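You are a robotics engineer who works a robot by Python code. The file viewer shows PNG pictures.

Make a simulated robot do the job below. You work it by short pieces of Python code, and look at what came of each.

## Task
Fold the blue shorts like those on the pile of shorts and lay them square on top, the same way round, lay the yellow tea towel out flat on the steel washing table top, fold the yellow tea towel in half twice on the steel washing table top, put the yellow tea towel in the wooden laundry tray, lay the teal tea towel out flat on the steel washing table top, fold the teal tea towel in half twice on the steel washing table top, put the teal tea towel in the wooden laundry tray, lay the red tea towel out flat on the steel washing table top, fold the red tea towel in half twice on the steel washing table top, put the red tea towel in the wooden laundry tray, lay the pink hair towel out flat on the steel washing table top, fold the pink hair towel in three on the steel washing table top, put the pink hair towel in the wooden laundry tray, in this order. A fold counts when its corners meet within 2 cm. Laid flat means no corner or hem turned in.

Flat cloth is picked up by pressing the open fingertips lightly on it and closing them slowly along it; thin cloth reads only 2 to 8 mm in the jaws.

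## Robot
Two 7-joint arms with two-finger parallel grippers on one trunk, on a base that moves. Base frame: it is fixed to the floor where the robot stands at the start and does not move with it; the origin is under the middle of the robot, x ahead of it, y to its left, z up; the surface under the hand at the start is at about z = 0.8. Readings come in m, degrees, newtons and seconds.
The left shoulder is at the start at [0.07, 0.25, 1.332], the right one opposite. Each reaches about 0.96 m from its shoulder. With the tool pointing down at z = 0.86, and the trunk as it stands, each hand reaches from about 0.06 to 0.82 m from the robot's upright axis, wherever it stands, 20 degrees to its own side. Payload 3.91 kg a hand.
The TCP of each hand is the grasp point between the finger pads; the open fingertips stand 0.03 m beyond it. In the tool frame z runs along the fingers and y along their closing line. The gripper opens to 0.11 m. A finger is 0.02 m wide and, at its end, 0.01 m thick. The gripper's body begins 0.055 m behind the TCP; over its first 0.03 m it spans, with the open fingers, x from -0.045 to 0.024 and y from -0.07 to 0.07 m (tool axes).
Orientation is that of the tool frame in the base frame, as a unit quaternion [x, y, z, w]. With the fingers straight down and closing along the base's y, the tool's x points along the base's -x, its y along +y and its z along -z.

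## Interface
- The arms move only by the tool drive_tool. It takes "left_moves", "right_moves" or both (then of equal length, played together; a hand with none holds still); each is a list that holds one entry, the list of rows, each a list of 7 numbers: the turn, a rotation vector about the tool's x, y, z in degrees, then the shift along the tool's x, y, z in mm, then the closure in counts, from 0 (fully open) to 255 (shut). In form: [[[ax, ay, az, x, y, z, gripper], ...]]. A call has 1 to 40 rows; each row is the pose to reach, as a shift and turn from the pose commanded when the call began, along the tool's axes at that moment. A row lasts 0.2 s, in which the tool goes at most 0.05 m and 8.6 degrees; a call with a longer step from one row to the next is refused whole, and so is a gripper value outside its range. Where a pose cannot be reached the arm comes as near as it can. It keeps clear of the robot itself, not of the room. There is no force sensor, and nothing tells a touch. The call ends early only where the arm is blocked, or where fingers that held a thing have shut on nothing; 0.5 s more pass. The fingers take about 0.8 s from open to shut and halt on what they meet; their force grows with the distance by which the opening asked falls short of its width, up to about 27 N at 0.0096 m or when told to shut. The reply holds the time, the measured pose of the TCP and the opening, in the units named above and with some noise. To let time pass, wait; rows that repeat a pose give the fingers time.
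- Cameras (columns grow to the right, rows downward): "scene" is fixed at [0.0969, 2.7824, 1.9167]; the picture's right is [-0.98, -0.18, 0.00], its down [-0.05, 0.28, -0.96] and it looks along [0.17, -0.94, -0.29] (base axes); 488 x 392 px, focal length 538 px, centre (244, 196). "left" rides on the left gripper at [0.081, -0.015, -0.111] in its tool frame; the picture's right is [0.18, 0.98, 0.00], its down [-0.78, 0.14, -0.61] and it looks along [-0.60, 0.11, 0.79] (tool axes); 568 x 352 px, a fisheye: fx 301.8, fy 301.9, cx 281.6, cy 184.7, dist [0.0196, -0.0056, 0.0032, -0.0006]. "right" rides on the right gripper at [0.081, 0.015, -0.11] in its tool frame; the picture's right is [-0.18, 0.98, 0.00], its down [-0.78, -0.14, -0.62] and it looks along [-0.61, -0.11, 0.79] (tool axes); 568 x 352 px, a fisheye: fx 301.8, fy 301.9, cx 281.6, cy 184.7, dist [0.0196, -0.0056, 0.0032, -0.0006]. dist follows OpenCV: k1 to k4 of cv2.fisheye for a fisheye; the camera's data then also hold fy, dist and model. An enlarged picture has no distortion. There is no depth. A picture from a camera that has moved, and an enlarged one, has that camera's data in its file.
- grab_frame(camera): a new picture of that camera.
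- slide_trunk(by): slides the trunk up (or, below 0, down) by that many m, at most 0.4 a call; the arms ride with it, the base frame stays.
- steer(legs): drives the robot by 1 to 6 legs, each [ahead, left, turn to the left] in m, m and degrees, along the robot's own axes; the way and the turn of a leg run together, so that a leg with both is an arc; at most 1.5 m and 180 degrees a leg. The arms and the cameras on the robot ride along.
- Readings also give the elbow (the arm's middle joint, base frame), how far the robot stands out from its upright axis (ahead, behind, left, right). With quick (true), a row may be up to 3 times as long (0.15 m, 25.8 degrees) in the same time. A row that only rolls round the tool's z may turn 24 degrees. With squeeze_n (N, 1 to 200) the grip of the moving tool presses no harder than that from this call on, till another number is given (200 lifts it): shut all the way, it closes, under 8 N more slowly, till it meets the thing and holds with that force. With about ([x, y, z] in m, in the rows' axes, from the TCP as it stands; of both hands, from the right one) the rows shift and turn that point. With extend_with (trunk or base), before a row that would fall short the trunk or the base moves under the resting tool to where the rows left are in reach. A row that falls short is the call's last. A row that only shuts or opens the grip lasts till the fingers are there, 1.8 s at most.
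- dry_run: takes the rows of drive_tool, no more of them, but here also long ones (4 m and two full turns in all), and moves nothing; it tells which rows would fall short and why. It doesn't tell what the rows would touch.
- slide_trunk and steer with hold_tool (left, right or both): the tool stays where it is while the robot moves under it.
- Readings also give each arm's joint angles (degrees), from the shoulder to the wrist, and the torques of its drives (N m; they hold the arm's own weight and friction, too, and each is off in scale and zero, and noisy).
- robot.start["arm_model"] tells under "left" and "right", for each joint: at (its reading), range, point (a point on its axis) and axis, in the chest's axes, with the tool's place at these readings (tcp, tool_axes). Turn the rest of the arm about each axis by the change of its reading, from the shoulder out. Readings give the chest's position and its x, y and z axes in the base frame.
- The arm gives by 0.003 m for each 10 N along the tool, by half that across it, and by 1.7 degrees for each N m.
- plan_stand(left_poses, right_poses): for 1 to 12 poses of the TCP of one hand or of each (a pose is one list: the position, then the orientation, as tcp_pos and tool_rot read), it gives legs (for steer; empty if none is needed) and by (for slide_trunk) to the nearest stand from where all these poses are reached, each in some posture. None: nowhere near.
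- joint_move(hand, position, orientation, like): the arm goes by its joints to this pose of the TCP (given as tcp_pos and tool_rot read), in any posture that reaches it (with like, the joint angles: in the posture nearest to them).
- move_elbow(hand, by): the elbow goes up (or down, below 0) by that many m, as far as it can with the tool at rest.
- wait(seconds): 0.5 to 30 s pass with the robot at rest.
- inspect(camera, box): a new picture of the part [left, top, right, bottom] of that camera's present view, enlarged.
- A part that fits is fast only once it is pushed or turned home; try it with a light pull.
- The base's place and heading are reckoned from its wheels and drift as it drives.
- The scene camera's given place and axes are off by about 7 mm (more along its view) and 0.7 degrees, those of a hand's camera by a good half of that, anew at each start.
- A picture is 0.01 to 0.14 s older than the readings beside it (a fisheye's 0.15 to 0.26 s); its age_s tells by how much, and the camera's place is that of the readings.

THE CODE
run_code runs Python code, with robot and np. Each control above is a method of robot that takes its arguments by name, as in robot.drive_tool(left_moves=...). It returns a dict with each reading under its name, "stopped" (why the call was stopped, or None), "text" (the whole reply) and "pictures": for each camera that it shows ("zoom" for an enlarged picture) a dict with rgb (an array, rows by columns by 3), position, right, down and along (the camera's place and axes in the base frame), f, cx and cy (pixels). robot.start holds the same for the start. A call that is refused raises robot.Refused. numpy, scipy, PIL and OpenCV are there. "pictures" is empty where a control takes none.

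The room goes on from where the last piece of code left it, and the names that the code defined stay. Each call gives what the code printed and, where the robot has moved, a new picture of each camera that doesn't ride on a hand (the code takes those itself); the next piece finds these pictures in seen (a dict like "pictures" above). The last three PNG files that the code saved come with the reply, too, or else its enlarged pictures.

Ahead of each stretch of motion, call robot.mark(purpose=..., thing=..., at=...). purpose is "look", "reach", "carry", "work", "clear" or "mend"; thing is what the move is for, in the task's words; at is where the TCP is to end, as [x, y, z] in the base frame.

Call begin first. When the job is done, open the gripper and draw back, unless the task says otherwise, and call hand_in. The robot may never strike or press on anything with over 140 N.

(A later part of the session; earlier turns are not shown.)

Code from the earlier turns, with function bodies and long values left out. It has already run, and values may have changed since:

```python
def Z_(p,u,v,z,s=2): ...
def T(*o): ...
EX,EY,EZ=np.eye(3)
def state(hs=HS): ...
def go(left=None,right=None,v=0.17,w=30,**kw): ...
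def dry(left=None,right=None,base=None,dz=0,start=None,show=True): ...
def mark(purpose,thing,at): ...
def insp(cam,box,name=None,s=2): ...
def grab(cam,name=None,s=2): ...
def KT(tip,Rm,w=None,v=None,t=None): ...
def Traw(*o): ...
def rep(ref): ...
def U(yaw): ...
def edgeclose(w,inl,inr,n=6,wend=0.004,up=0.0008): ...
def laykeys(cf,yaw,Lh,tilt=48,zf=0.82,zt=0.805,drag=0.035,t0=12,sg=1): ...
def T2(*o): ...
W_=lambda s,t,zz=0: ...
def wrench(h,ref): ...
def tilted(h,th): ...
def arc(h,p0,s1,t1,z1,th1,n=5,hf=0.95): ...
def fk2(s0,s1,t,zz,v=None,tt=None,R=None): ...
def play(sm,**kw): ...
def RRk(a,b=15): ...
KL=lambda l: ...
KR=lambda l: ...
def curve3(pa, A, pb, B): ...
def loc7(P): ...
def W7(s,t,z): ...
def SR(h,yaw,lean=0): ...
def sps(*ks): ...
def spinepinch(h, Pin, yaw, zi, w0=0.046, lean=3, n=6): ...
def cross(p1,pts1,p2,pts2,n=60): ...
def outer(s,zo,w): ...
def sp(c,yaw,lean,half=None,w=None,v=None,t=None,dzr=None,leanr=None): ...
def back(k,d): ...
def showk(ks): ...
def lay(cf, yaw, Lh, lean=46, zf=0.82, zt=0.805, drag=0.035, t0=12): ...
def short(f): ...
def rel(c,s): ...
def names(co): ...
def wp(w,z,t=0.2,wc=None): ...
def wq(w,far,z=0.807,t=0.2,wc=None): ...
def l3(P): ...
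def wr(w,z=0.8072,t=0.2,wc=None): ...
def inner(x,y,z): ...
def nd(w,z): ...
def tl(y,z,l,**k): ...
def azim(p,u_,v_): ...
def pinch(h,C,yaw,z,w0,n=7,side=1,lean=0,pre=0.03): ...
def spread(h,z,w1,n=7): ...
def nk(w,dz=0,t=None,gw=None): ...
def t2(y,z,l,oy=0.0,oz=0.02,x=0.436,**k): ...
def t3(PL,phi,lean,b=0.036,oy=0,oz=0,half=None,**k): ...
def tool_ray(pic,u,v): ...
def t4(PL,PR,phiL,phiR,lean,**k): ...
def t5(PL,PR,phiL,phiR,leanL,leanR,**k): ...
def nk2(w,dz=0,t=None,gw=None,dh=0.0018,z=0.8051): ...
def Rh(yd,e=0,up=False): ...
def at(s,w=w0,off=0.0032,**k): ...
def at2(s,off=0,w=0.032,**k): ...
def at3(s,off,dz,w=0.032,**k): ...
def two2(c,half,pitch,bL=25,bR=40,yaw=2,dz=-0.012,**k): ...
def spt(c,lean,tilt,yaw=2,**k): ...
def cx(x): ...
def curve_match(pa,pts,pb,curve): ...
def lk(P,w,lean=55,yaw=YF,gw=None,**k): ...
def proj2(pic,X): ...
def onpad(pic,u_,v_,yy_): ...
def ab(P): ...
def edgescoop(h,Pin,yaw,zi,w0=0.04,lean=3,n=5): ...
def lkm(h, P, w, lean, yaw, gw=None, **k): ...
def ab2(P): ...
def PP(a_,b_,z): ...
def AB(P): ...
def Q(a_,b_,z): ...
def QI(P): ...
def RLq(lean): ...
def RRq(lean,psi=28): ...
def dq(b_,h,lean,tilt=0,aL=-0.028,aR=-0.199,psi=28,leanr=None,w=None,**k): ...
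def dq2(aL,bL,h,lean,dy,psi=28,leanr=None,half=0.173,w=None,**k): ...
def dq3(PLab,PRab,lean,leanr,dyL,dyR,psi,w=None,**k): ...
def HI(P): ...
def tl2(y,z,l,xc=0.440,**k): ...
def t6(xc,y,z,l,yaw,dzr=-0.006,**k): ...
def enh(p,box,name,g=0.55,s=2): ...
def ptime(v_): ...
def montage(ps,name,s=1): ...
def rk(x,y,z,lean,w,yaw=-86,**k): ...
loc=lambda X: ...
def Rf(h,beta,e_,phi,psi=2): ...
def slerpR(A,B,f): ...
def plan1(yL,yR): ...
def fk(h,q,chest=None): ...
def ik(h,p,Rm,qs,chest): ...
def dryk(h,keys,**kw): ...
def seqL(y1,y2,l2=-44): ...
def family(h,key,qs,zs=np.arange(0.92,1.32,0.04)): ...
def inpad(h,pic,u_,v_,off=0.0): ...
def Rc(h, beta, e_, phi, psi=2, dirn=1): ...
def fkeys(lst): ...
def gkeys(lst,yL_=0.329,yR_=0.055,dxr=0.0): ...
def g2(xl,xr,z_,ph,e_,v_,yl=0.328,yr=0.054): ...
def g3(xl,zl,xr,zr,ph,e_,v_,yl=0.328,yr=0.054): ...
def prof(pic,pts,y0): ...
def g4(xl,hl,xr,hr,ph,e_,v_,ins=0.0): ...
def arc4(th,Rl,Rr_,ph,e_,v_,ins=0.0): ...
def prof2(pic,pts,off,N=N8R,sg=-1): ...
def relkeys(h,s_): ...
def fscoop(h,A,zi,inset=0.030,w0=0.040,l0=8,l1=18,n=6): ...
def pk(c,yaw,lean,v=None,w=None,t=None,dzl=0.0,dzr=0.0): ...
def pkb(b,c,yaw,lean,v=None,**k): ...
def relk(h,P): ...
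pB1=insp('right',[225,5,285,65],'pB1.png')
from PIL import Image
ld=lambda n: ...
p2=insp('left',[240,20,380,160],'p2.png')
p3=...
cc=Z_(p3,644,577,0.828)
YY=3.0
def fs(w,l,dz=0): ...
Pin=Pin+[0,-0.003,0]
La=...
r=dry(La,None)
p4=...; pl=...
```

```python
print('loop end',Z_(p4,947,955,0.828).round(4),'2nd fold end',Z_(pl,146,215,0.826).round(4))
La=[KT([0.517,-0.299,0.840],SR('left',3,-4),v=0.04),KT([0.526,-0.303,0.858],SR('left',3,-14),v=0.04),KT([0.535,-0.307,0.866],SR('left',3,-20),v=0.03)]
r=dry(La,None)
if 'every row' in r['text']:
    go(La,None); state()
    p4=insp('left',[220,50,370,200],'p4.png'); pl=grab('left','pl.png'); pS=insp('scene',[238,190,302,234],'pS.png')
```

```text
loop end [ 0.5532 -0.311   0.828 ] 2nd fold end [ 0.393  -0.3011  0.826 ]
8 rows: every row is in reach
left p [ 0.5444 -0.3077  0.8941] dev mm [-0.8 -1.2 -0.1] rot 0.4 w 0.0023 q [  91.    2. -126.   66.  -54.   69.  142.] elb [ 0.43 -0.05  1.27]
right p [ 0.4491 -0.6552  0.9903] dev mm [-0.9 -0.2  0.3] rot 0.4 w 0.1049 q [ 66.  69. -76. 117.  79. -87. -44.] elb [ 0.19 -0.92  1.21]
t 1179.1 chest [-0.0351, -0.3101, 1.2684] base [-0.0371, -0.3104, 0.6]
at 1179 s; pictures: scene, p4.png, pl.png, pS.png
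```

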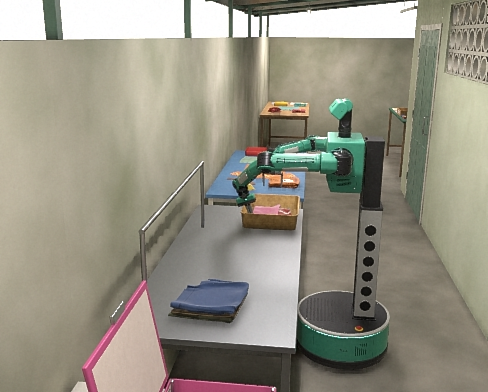

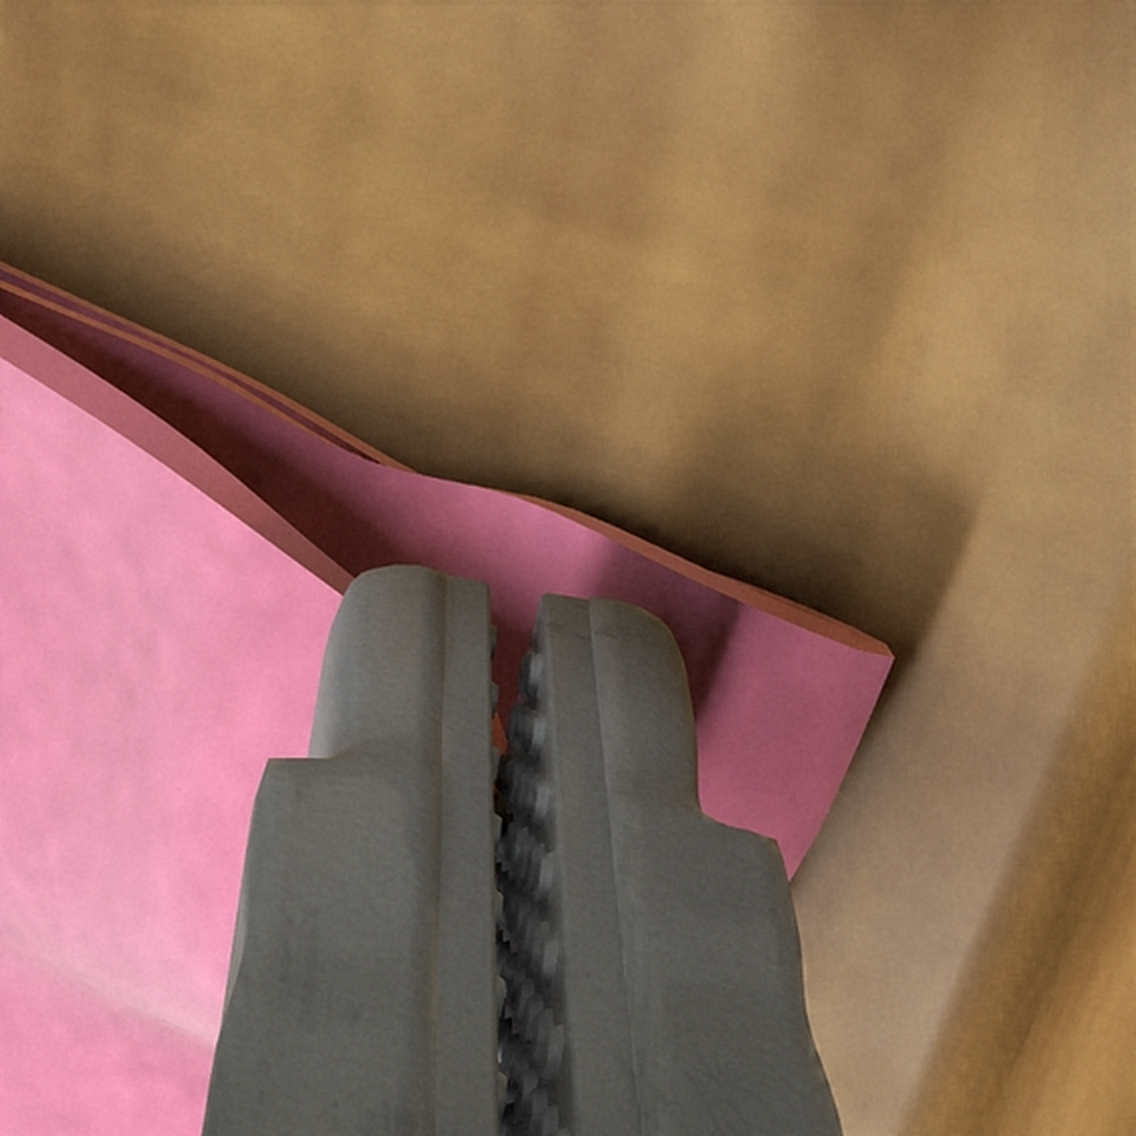

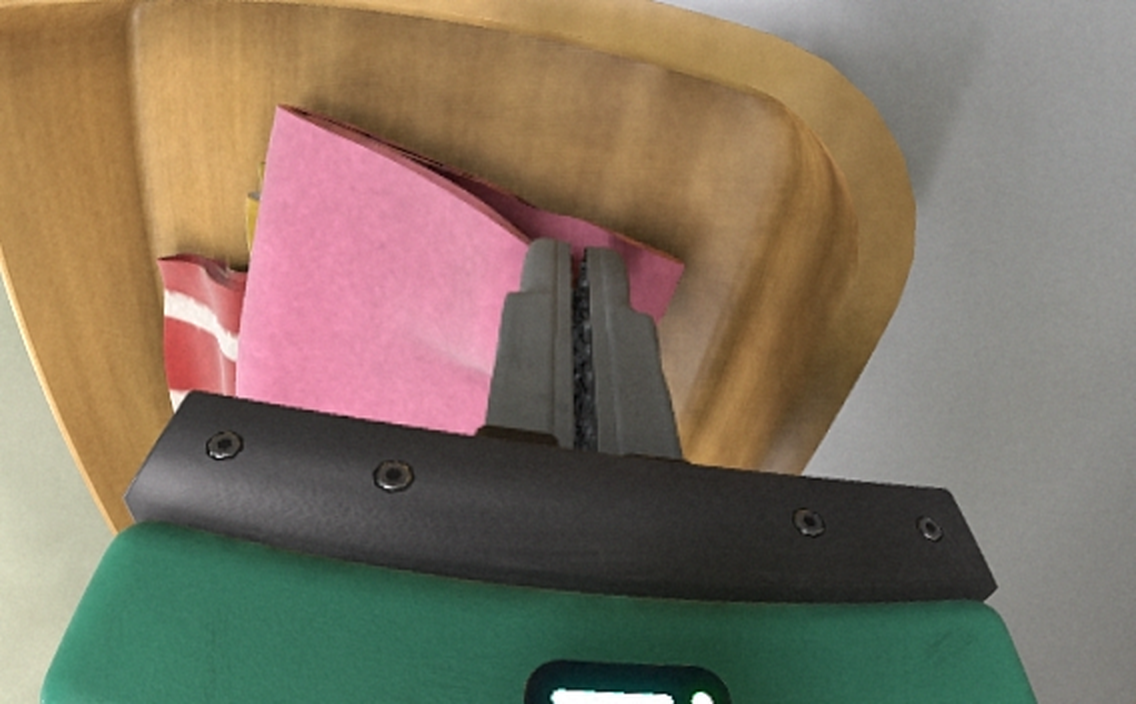

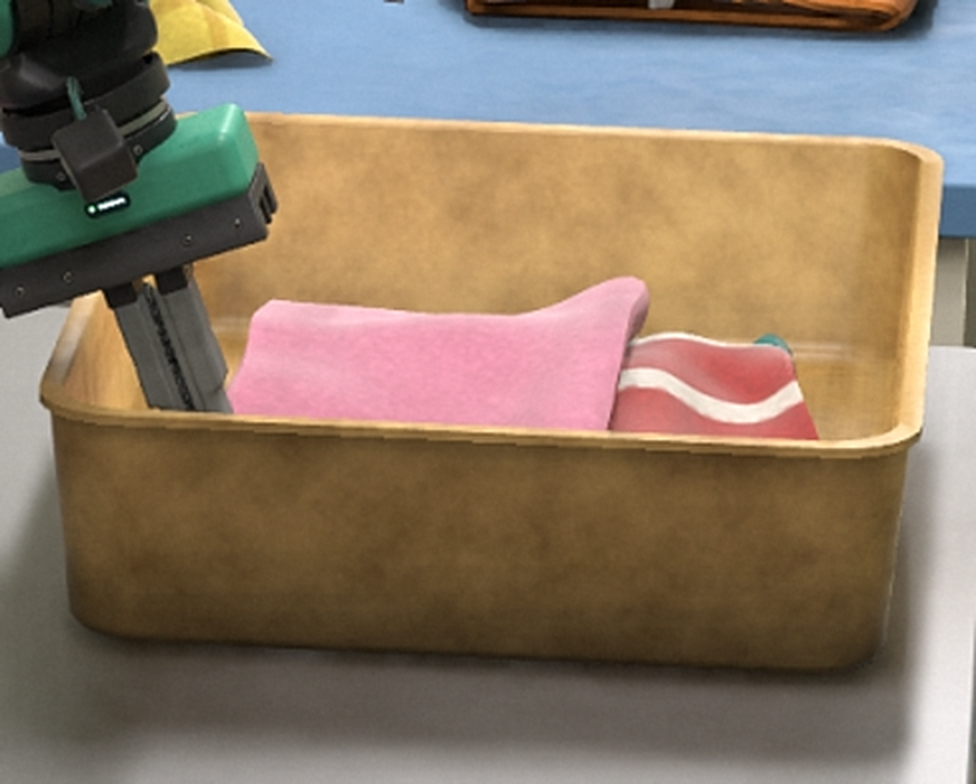

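```python
print('loop end',[Z_(p4,893,657,z_).round(4) for z_ in (0.824,0.828)],'2nd fold end',[Z_(pl,278,106,z_).round(4) for z_ in (0.824,0.83)])
p5=insp('left',[130,35,280,130],'p5.png'); p6=insp('left',[270,125,315,190],'p6.png')
```

```text
loop end [array([ 0.5595, -0.3138,  0.824 ]), array([ 0.5596, -0.312 ,  0.828 ])] 2nd fold end [array([ 0.3928, -0.3035,  0.824 ]), array([ 0.3986, -0.3011,  0.83  ])]
at 1179 s; pictures: p5.png, p6.png
```

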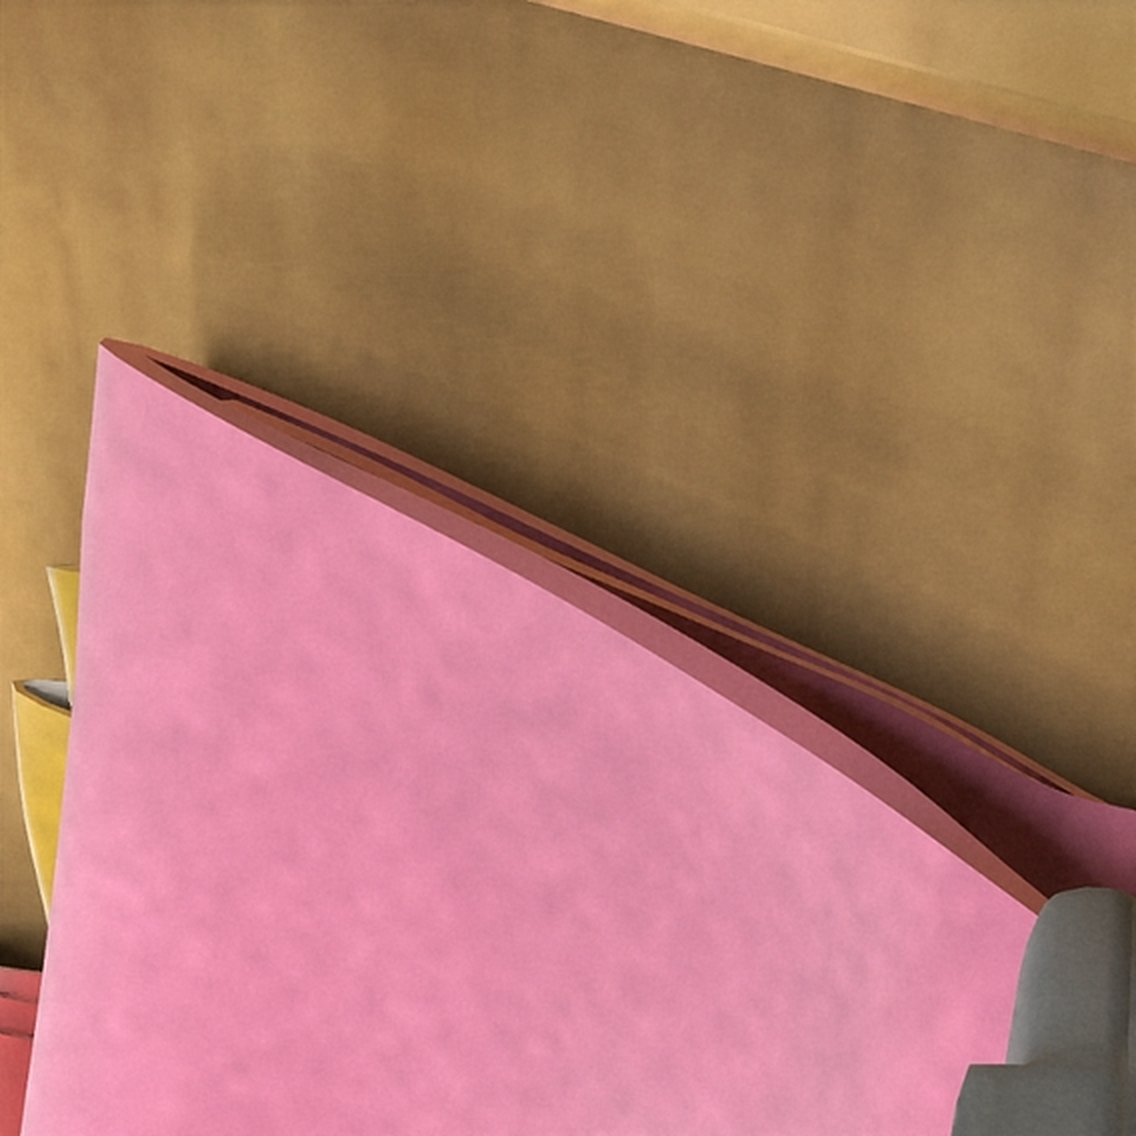

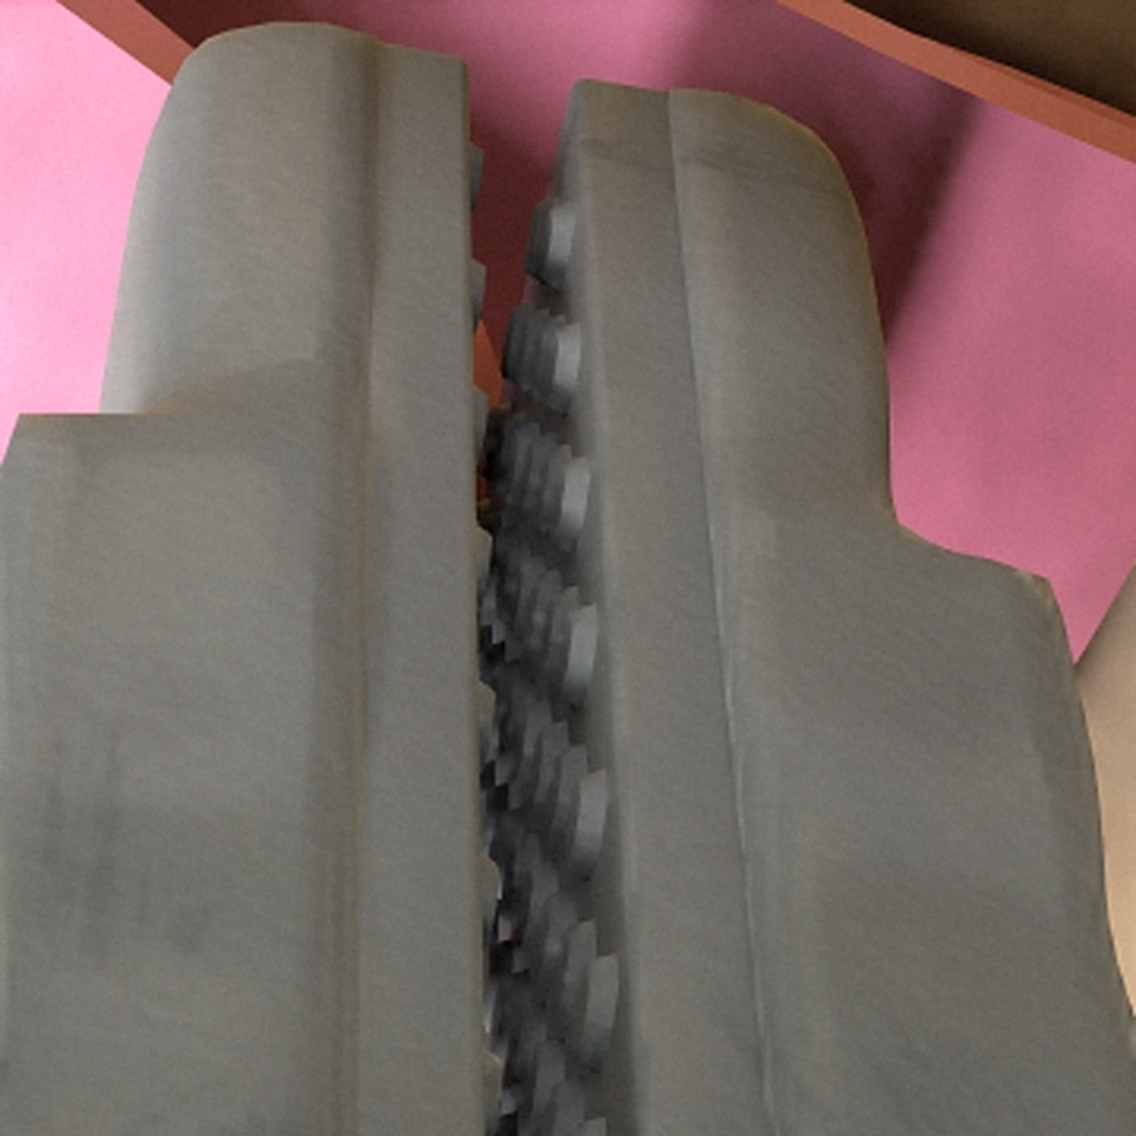

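```python
La=[KT([0.545,-0.308,0.868],SR('left',3,-22),v=0.025),KT([0.5485,-0.307,0.847],SR('left',3,-14),v=0.035)]
r=dry(La,None)
if 'every row' in r['text']:
    go(La,None); state()
    p4=insp('left',[220,50,370,200],'p4.png'); pl=grab('left','pl.png'); pS=insp('scene',[238,190,302,234],'pS.png')
```

```text
6 rows: every row is in reach
left p [ 0.5552 -0.3077  0.8764] dev mm [-0.5 -1.1  0.3] rot 0.3 w 0.0023 q [  91.    2. -128.   67.  -58.   64.  144.] elb [ 0.43 -0.06  1.27]
right p [ 0.4491 -0.6554  0.9902] dev mm [-0.9 -0.4  0.2] rot 0.4 w 0.1049 q [ 66.  69. -76. 117.  79. -87. -44.] elb [ 0.19 -0.92  1.21]
t 1180.8 chest [-0.0351, -0.3103, 1.2684] base [-0.0371, -0.3104, 0.6]
at 1181 s; pictures: scene, p4.png, pl.png, pS.png
```

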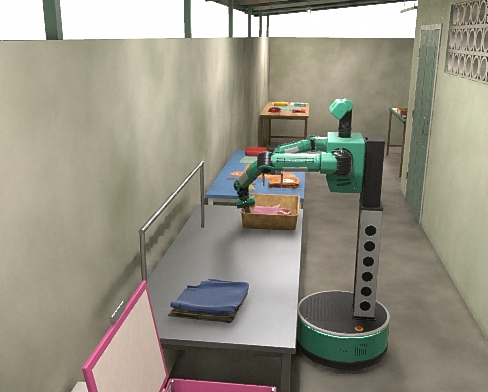

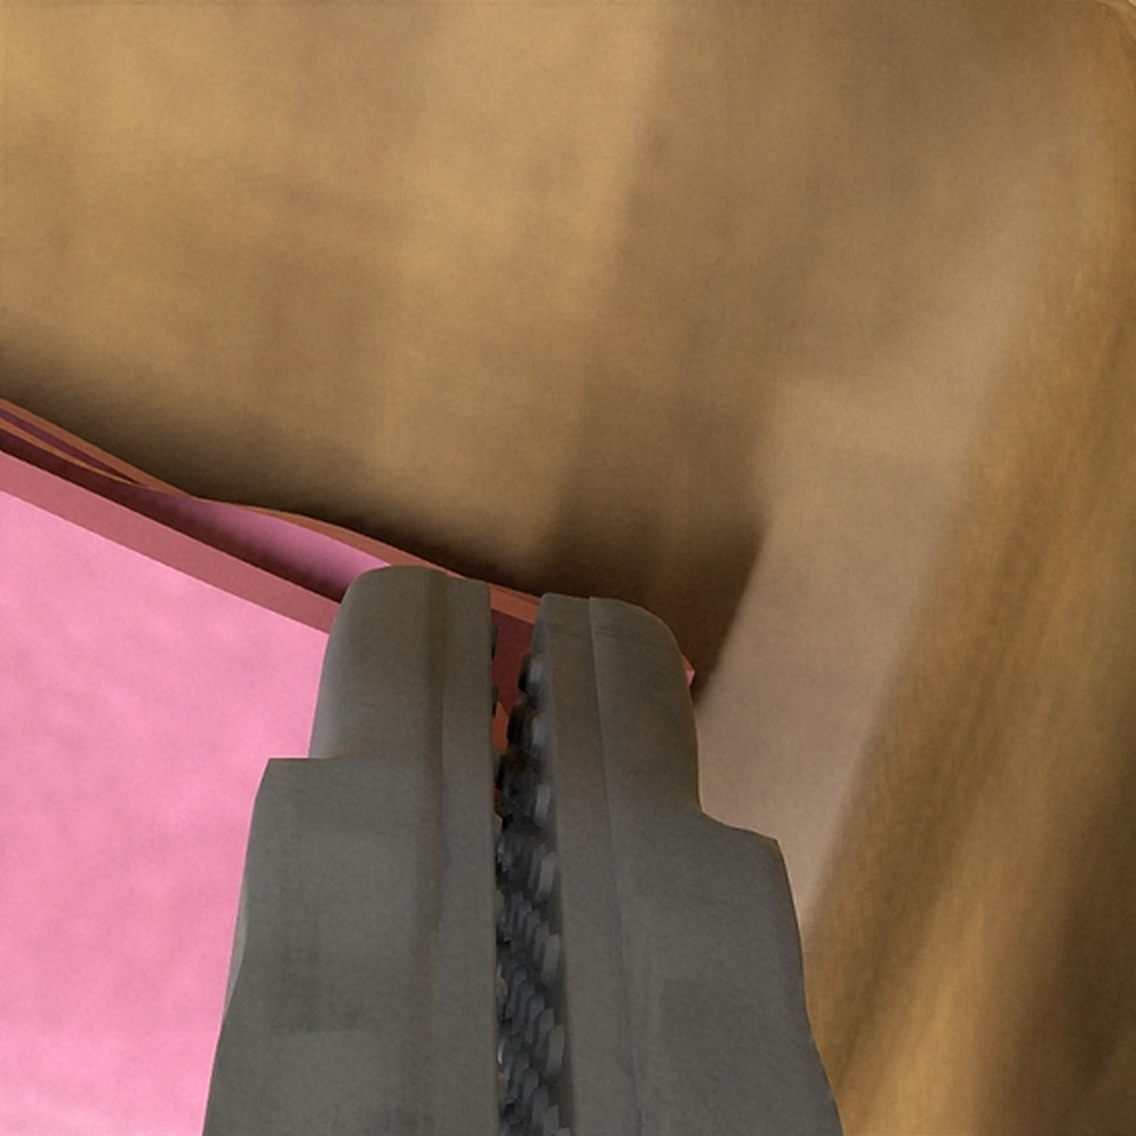

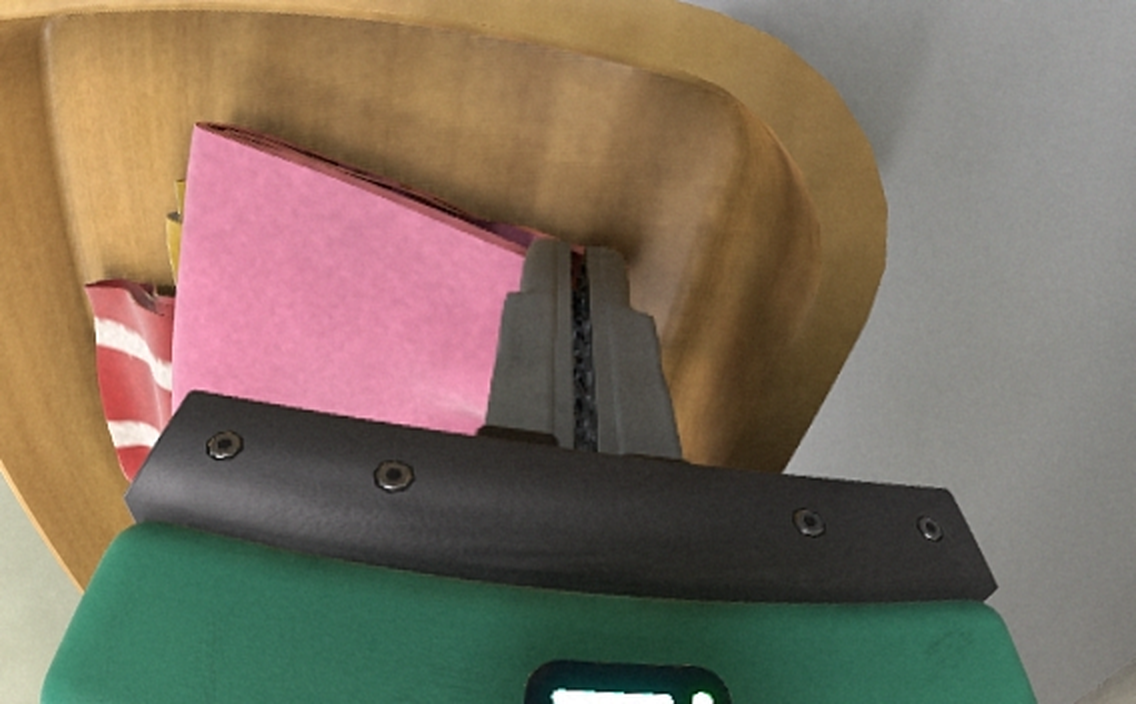

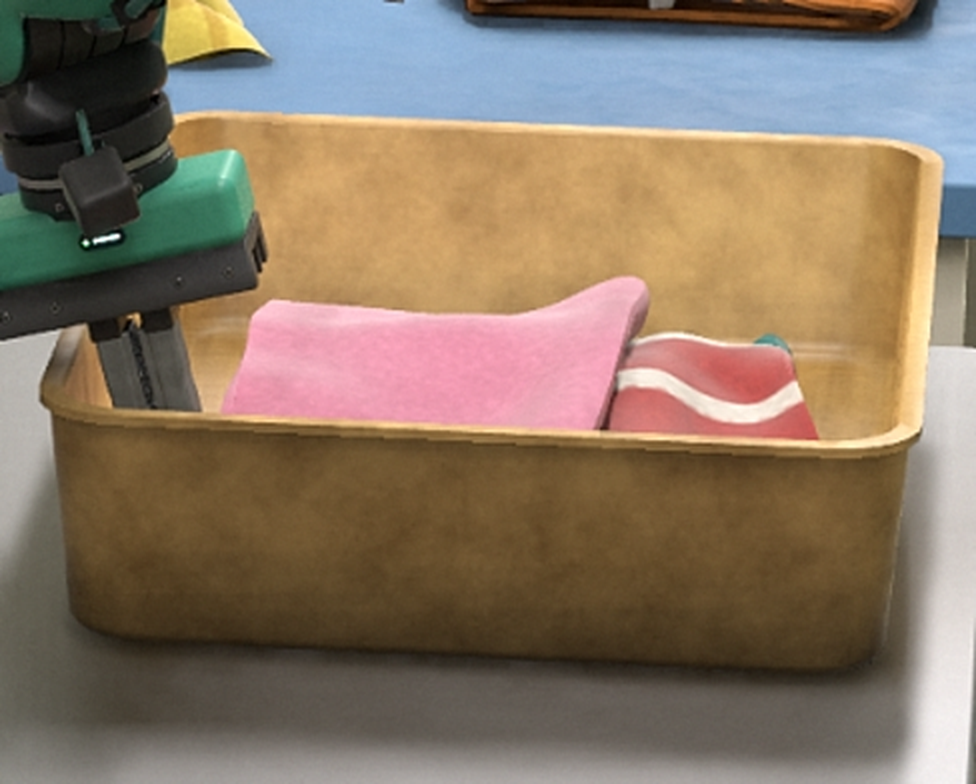

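```python
print('loop end',[Z_(p4,694,672,z_).round(4) for z_ in (0.824,0.828)],'2nd fold end',[Z_(pl,196,123,z_).round(4) for z_ in (0.826,0.832)])
print('yellow',Z_(pl,176,181,0.82).round(4),Z_(pl,166,213,0.826).round(4))
p5=insp('left',[80,45,170,125],'p5.png')
```

```text
loop end [array([ 0.5606, -0.3134,  0.824 ]), array([ 0.5607, -0.3114,  0.828 ])] 2nd fold end [array([ 0.3985, -0.3031,  0.826 ]), array([ 0.4047, -0.3005,  0.832 ])]
yellow [ 0.3785 -0.3324  0.82  ] [ 0.3769 -0.3447  0.826 ]
at 1181 s; pictures: p5.png
```

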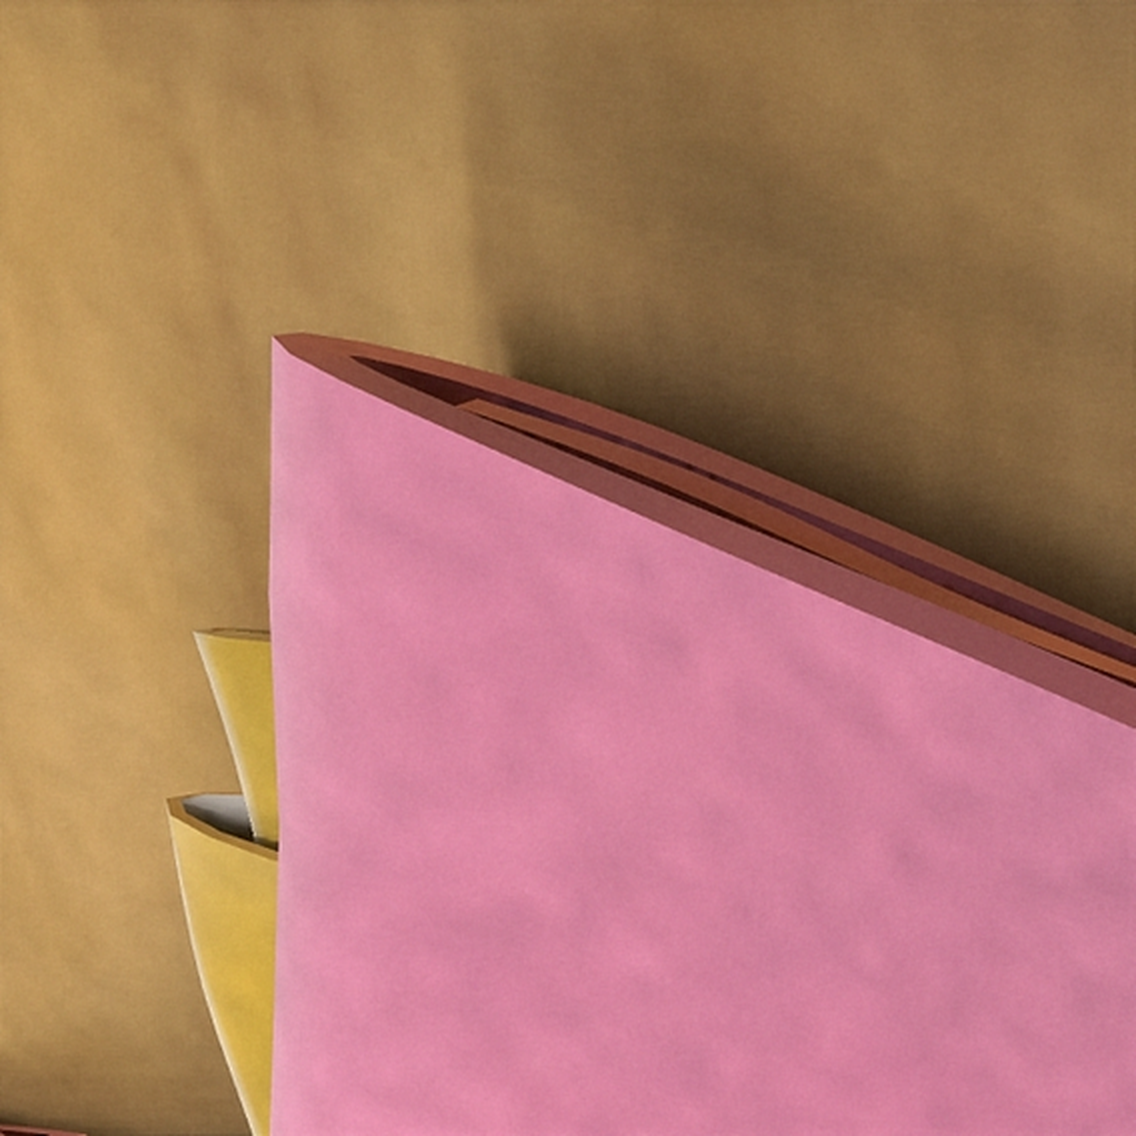

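```python
Rm=SR('left',3,-7); P_=np.array([0.5505,-0.307,0.8345])
La=[KT(P_,Rm,v=0.025),KT(P_+[0.0035,0,0],Rm,w=0.013,t=0.4),KT(P_+[0.002,0,0.006],Rm,w=0.018,t=0.4),KT(P_+[0.002,0,0.026],Rm,w=0.018,t=0.6),KT([0.535,-0.30,0.885],SR('left',3,-4),w=0.05,v=0.08)]
r=dry(La,None)
if 'every row' in r['text']:
    go(La,None); state()
    p4=insp('left',[240,40,380,180],'p4.png'); pl=grab('left','pl.png'); pS=insp('scene',[238,190,302,234],'pS.png')
```

```text
12 rows: every row is in reach
left p [ 0.5369 -0.3008  0.9151] dev mm [-0.2 -1.   0.2] rot 0.3 w 0.0499 q [ 101.    4. -132.   83.  -66.   53.  157.] elb [ 0.42 -0.04  1.33]
right p [ 0.449  -0.6553  0.9903] dev mm [-1.  -0.3  0.3] rot 0.4 w 0.1049 q [ 66.  69. -76. 117.  79. -87. -44.] elb [ 0.19 -0.92  1.21]
t 1183.6 chest [-0.0355, -0.31, 1.2684] base [-0.0371, -0.3104, 0.6]
at 1184 s; pictures: scene, p4.png, pl.png, pS.png
```

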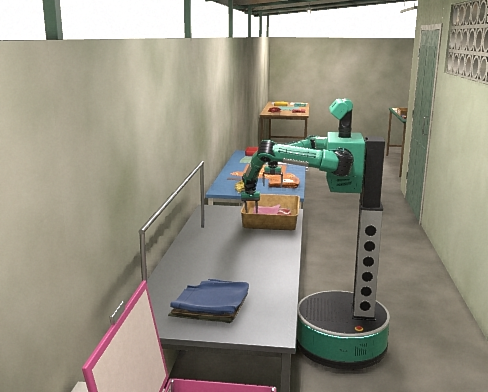

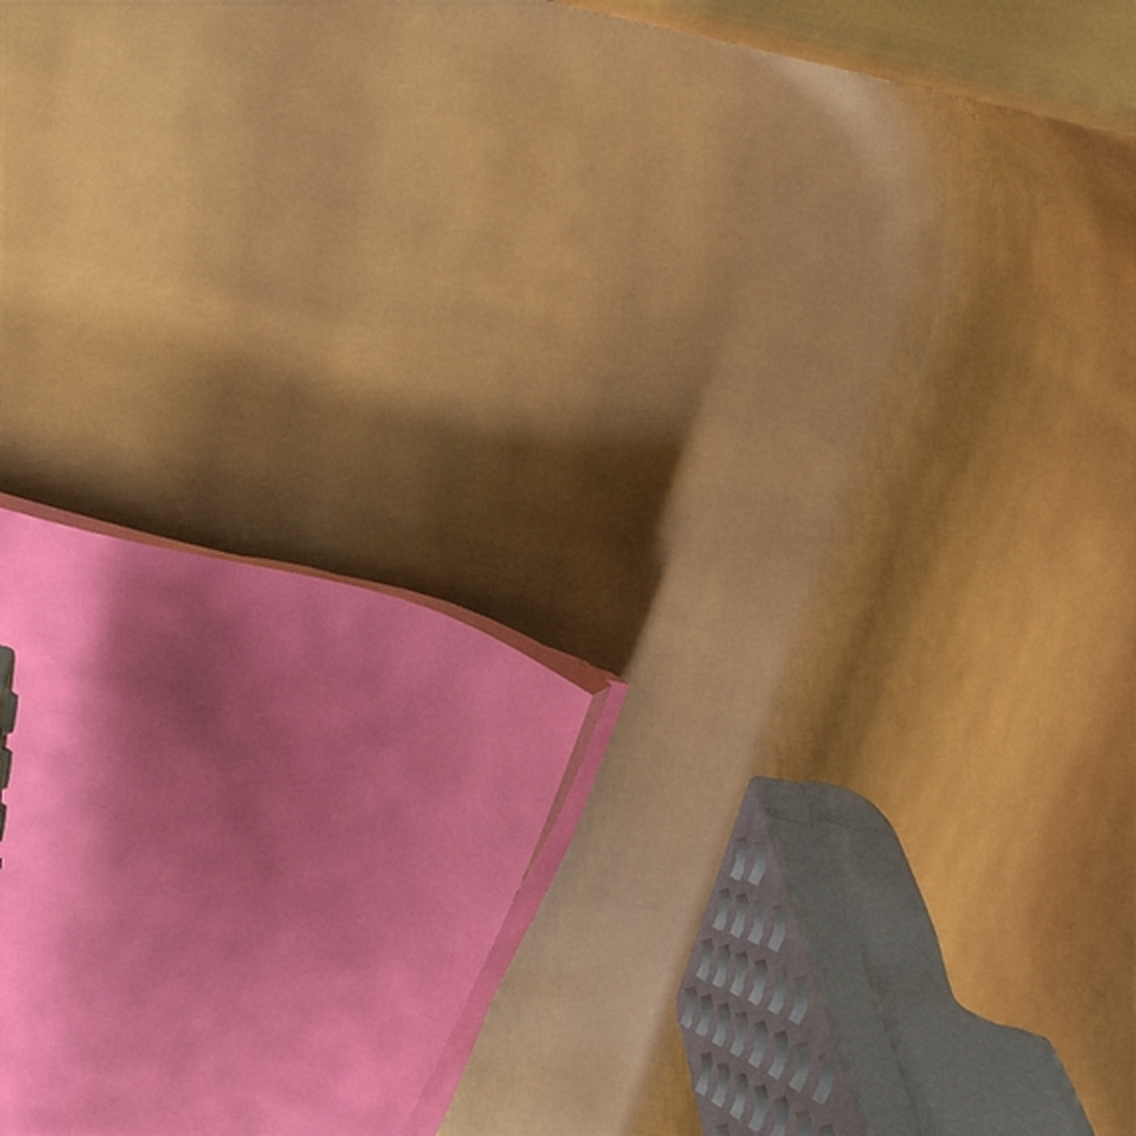

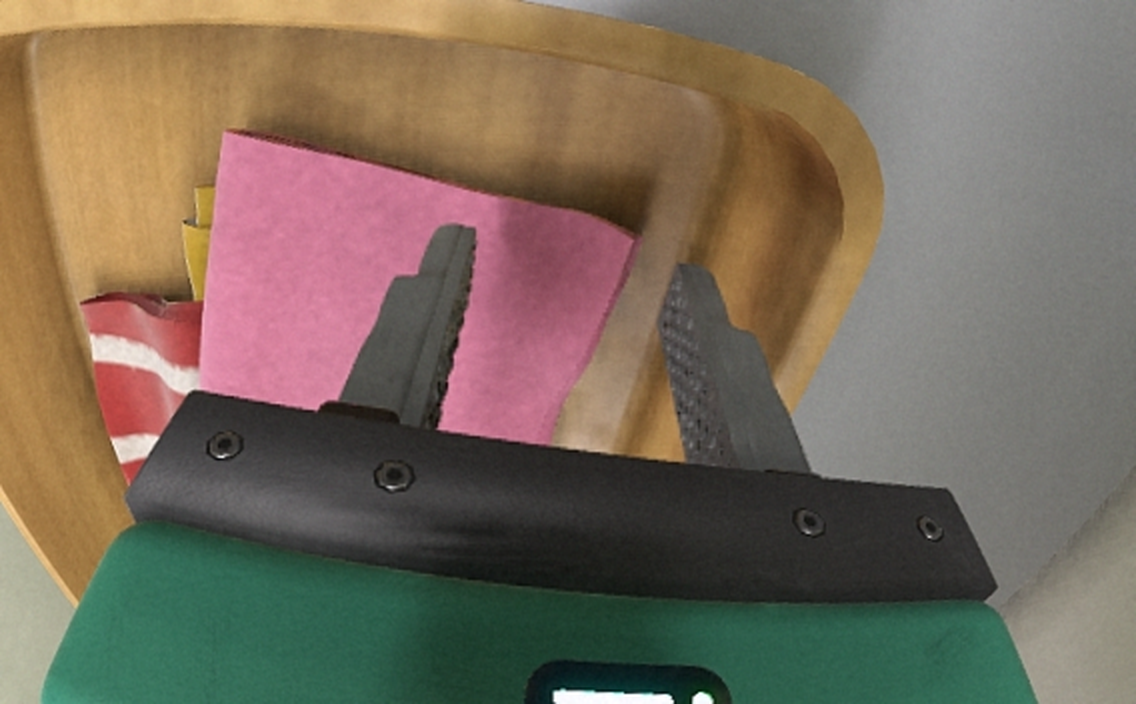

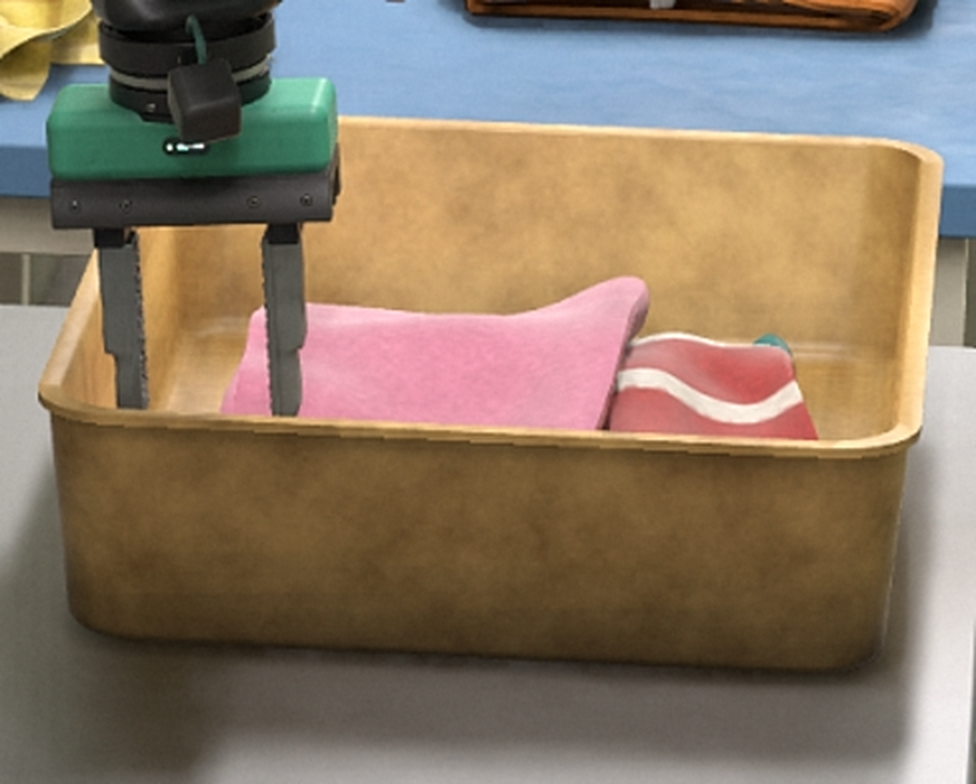

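```python
La=[KT([0.515,-0.28,0.95],SR('left',3,0),w=0.09,v=0.14),KT([0.47,-0.22,1.02],SR('left',3,0),w=0.11,v=0.14)]
Ra=[KT([0.45,-0.66,0.985],SR('right',3,0),w=0.11,v=0.14),KT([0.445,-0.665,1.02],SR('right',3,0),w=0.11,v=0.14)]
r=dry(La,Ra)
if 'every row' in r['text']:
    mark('clear','pink hair towel',[0.47,-0.22,1.05])
    go(La,Ra); robot.wait(seconds=2); state()
    qL=insp('left',[190,70,350,200],'qL.png'); qR=insp('right',[195,70,400,220],'qR.png'); pS=insp('scene',[150,180,320,335],'pS.png')
```

```text
7 rows: every row is in reach
left p [ 0.4698 -0.2214  1.0496] dev mm [-0.2 -1.4 -0.4] rot 0.3 w 0.11 q [ 121.   18. -133.  109.  -67.   53.  164.] elb [0.36 0.05 1.46]
right p [ 0.4439 -0.6658  1.0499] dev mm [-1.1 -0.8 -0.1] rot 0.1 w 0.108 q [ 71.  71. -72. 118.  84. -92. -46.] elb [ 0.18 -0.93  1.23]
t 1185.4 chest [-0.0357, -0.3095, 1.271] base [-0.0371, -0.3104, 0.6]
at 1187 s; pictures: scene, qL.png, qR.png, pS.png
```

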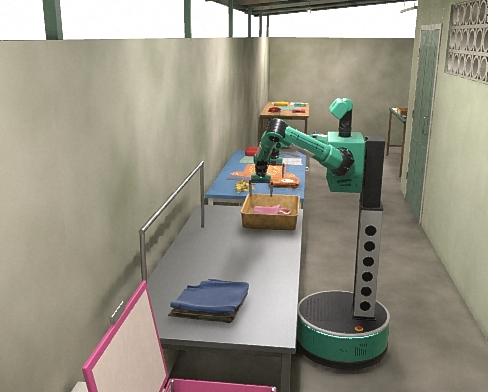

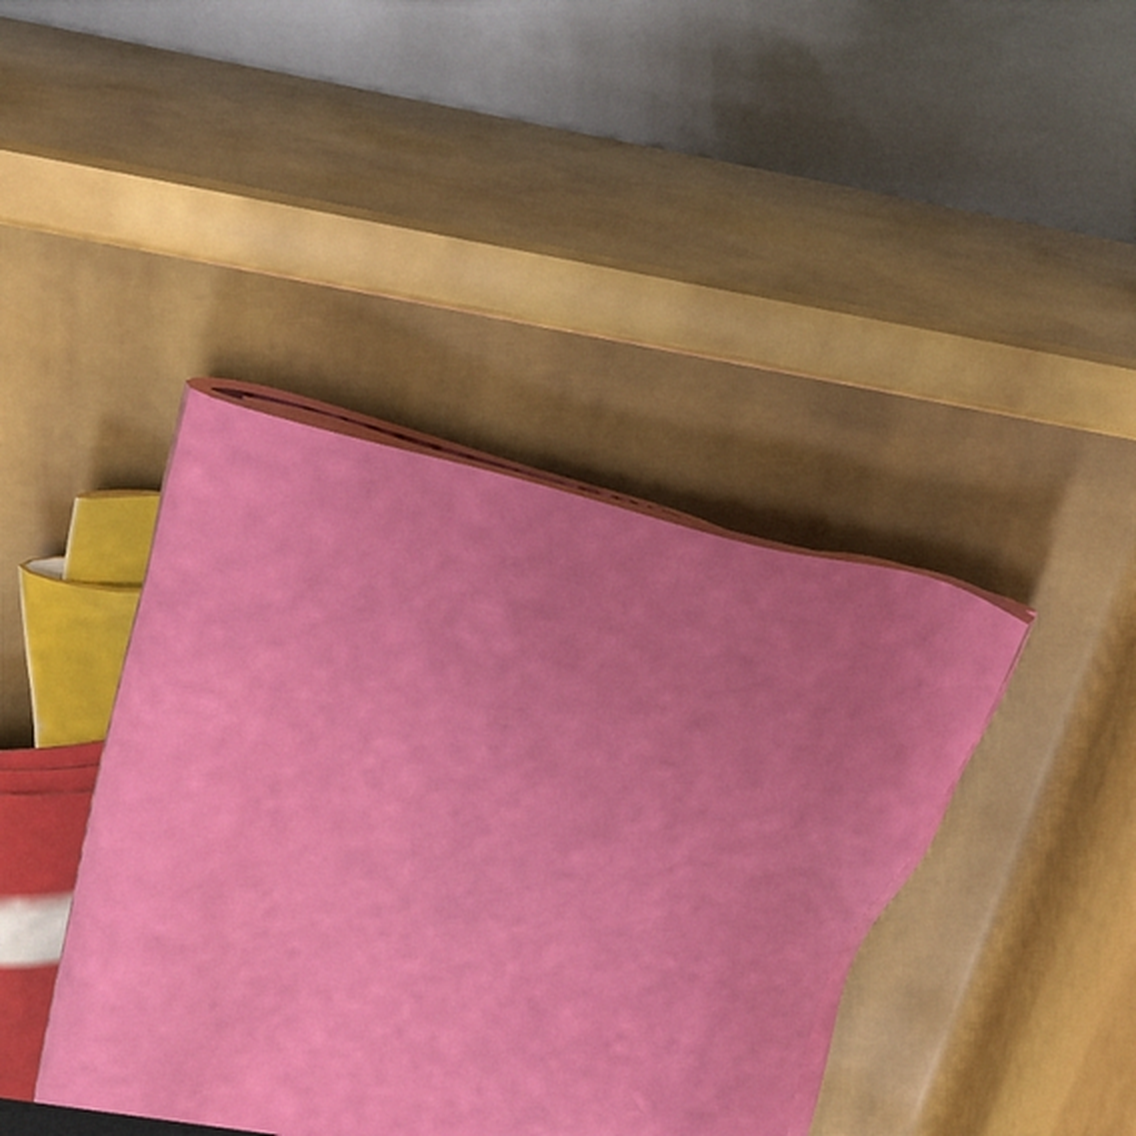

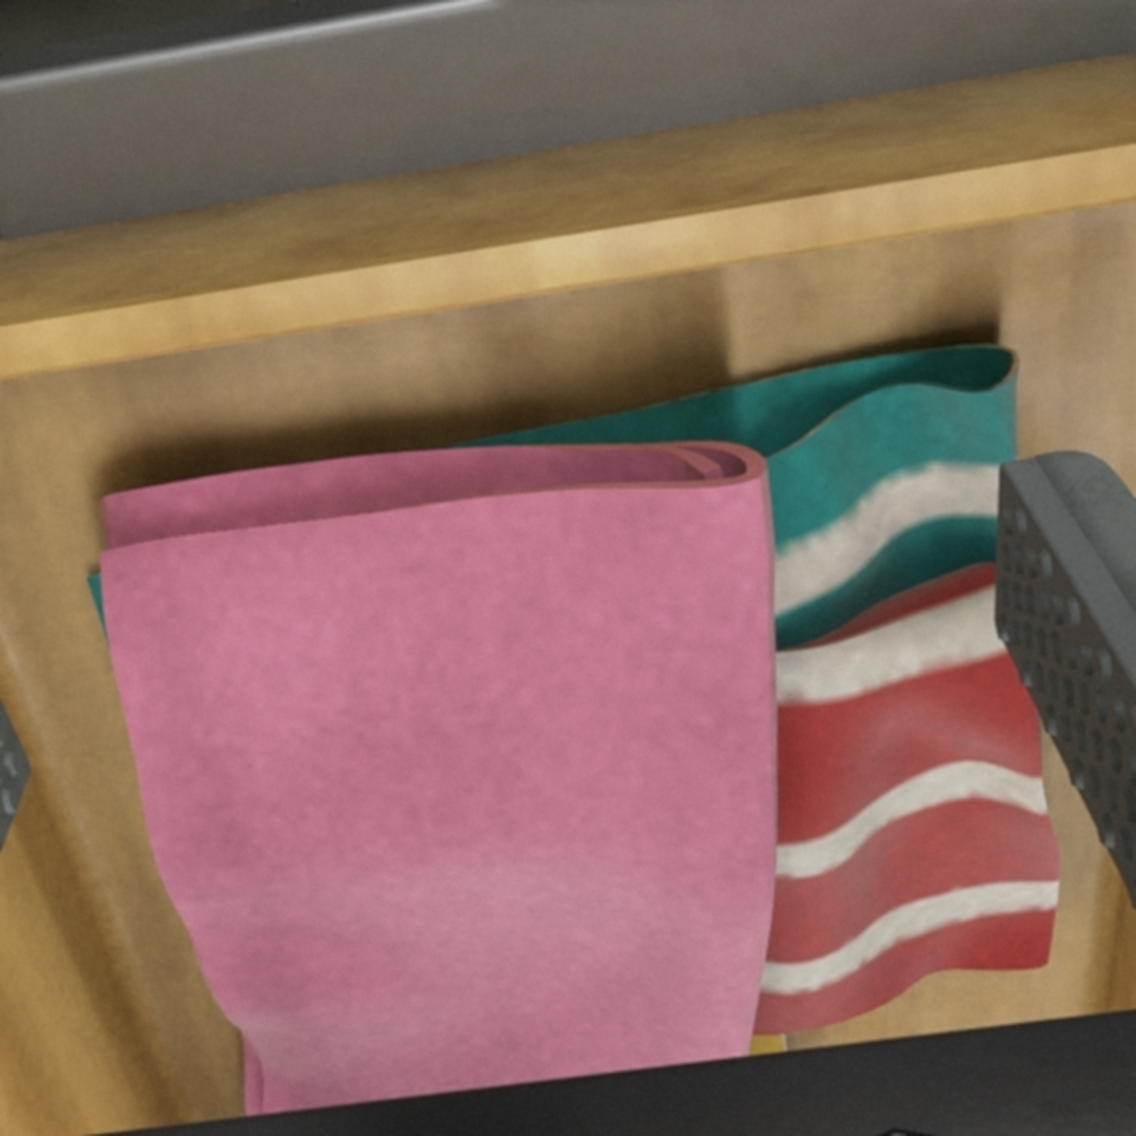

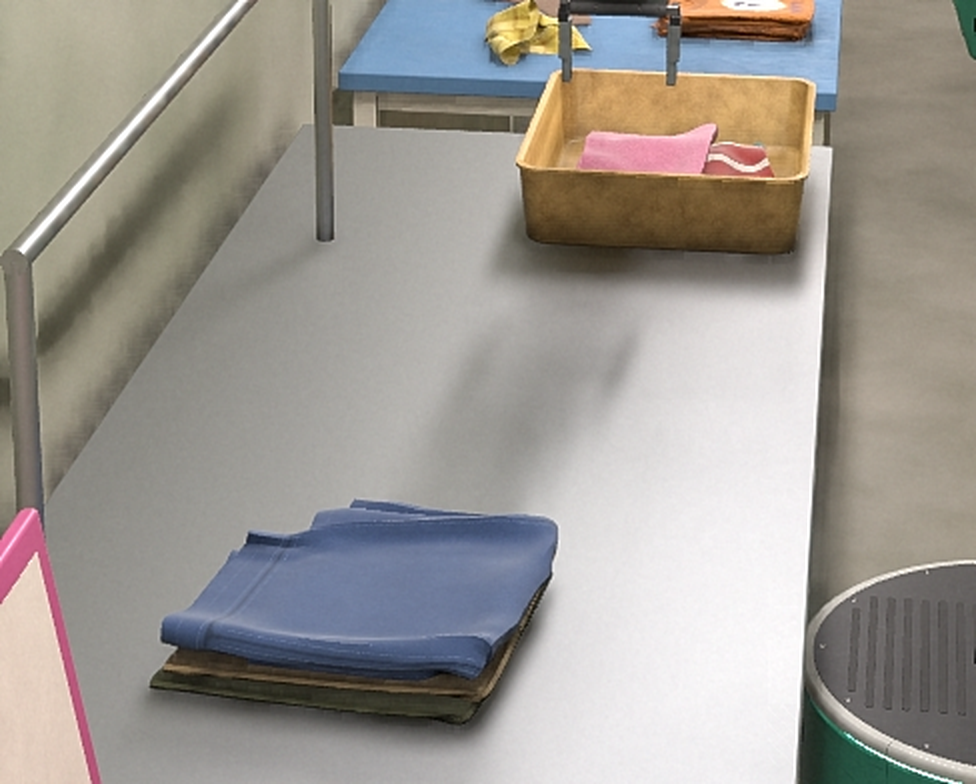

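```python
a_,e1=T((p4,594,694),(qL,1028,624)); b_,e2=T((p4,627,684),(qL,1035,613)); print('top left',a_,b_,(a_-b_).round(4),np.linalg.norm(a_-b_).round(4))
print('inner left',np.linalg.norm(Z_(qL,243,398,0.828)-Z_(qL,188,384,0.828)).round(4))
print('inner right',np.linalg.norm(Z_(qR,712,470,0.858)-Z_(qR,767,465,0.858)).round(4))
a_,_=T((pB1,542,646),(qR,101,551)); b_,_=T((pB1,449,477),(qR,102,498)); print('top right',(a_-b_).round(4),np.linalg.norm(a_-b_).round(4))
print('yellow closed',np.linalg.norm((Z_(qL,77,497,0.82)-Z_(qL,20,567,0.826))[:2]).round(4))
s0=robot.start['pictures']['scene']['rgb']; s1=robot.grab_frame(camera='scene')['pictures']['scene']['rgb']
Image.fromarray(np.hstack([s0,s1]).astype(np.uint8)).resize((1464,588)).save('cmp.png')
```

```text
top left [ 0.5548 -0.3075  0.8386] [ 0.5599 -0.3118  0.8246] [-0.0051  0.0043  0.0139] 0.0154
inner left 0.0096
inner right 0.0118
top right [-0.0013  0.0062  0.0165] 0.0177
yellow closed 0.0158
at 1187 s; pictures: cmp.png
```

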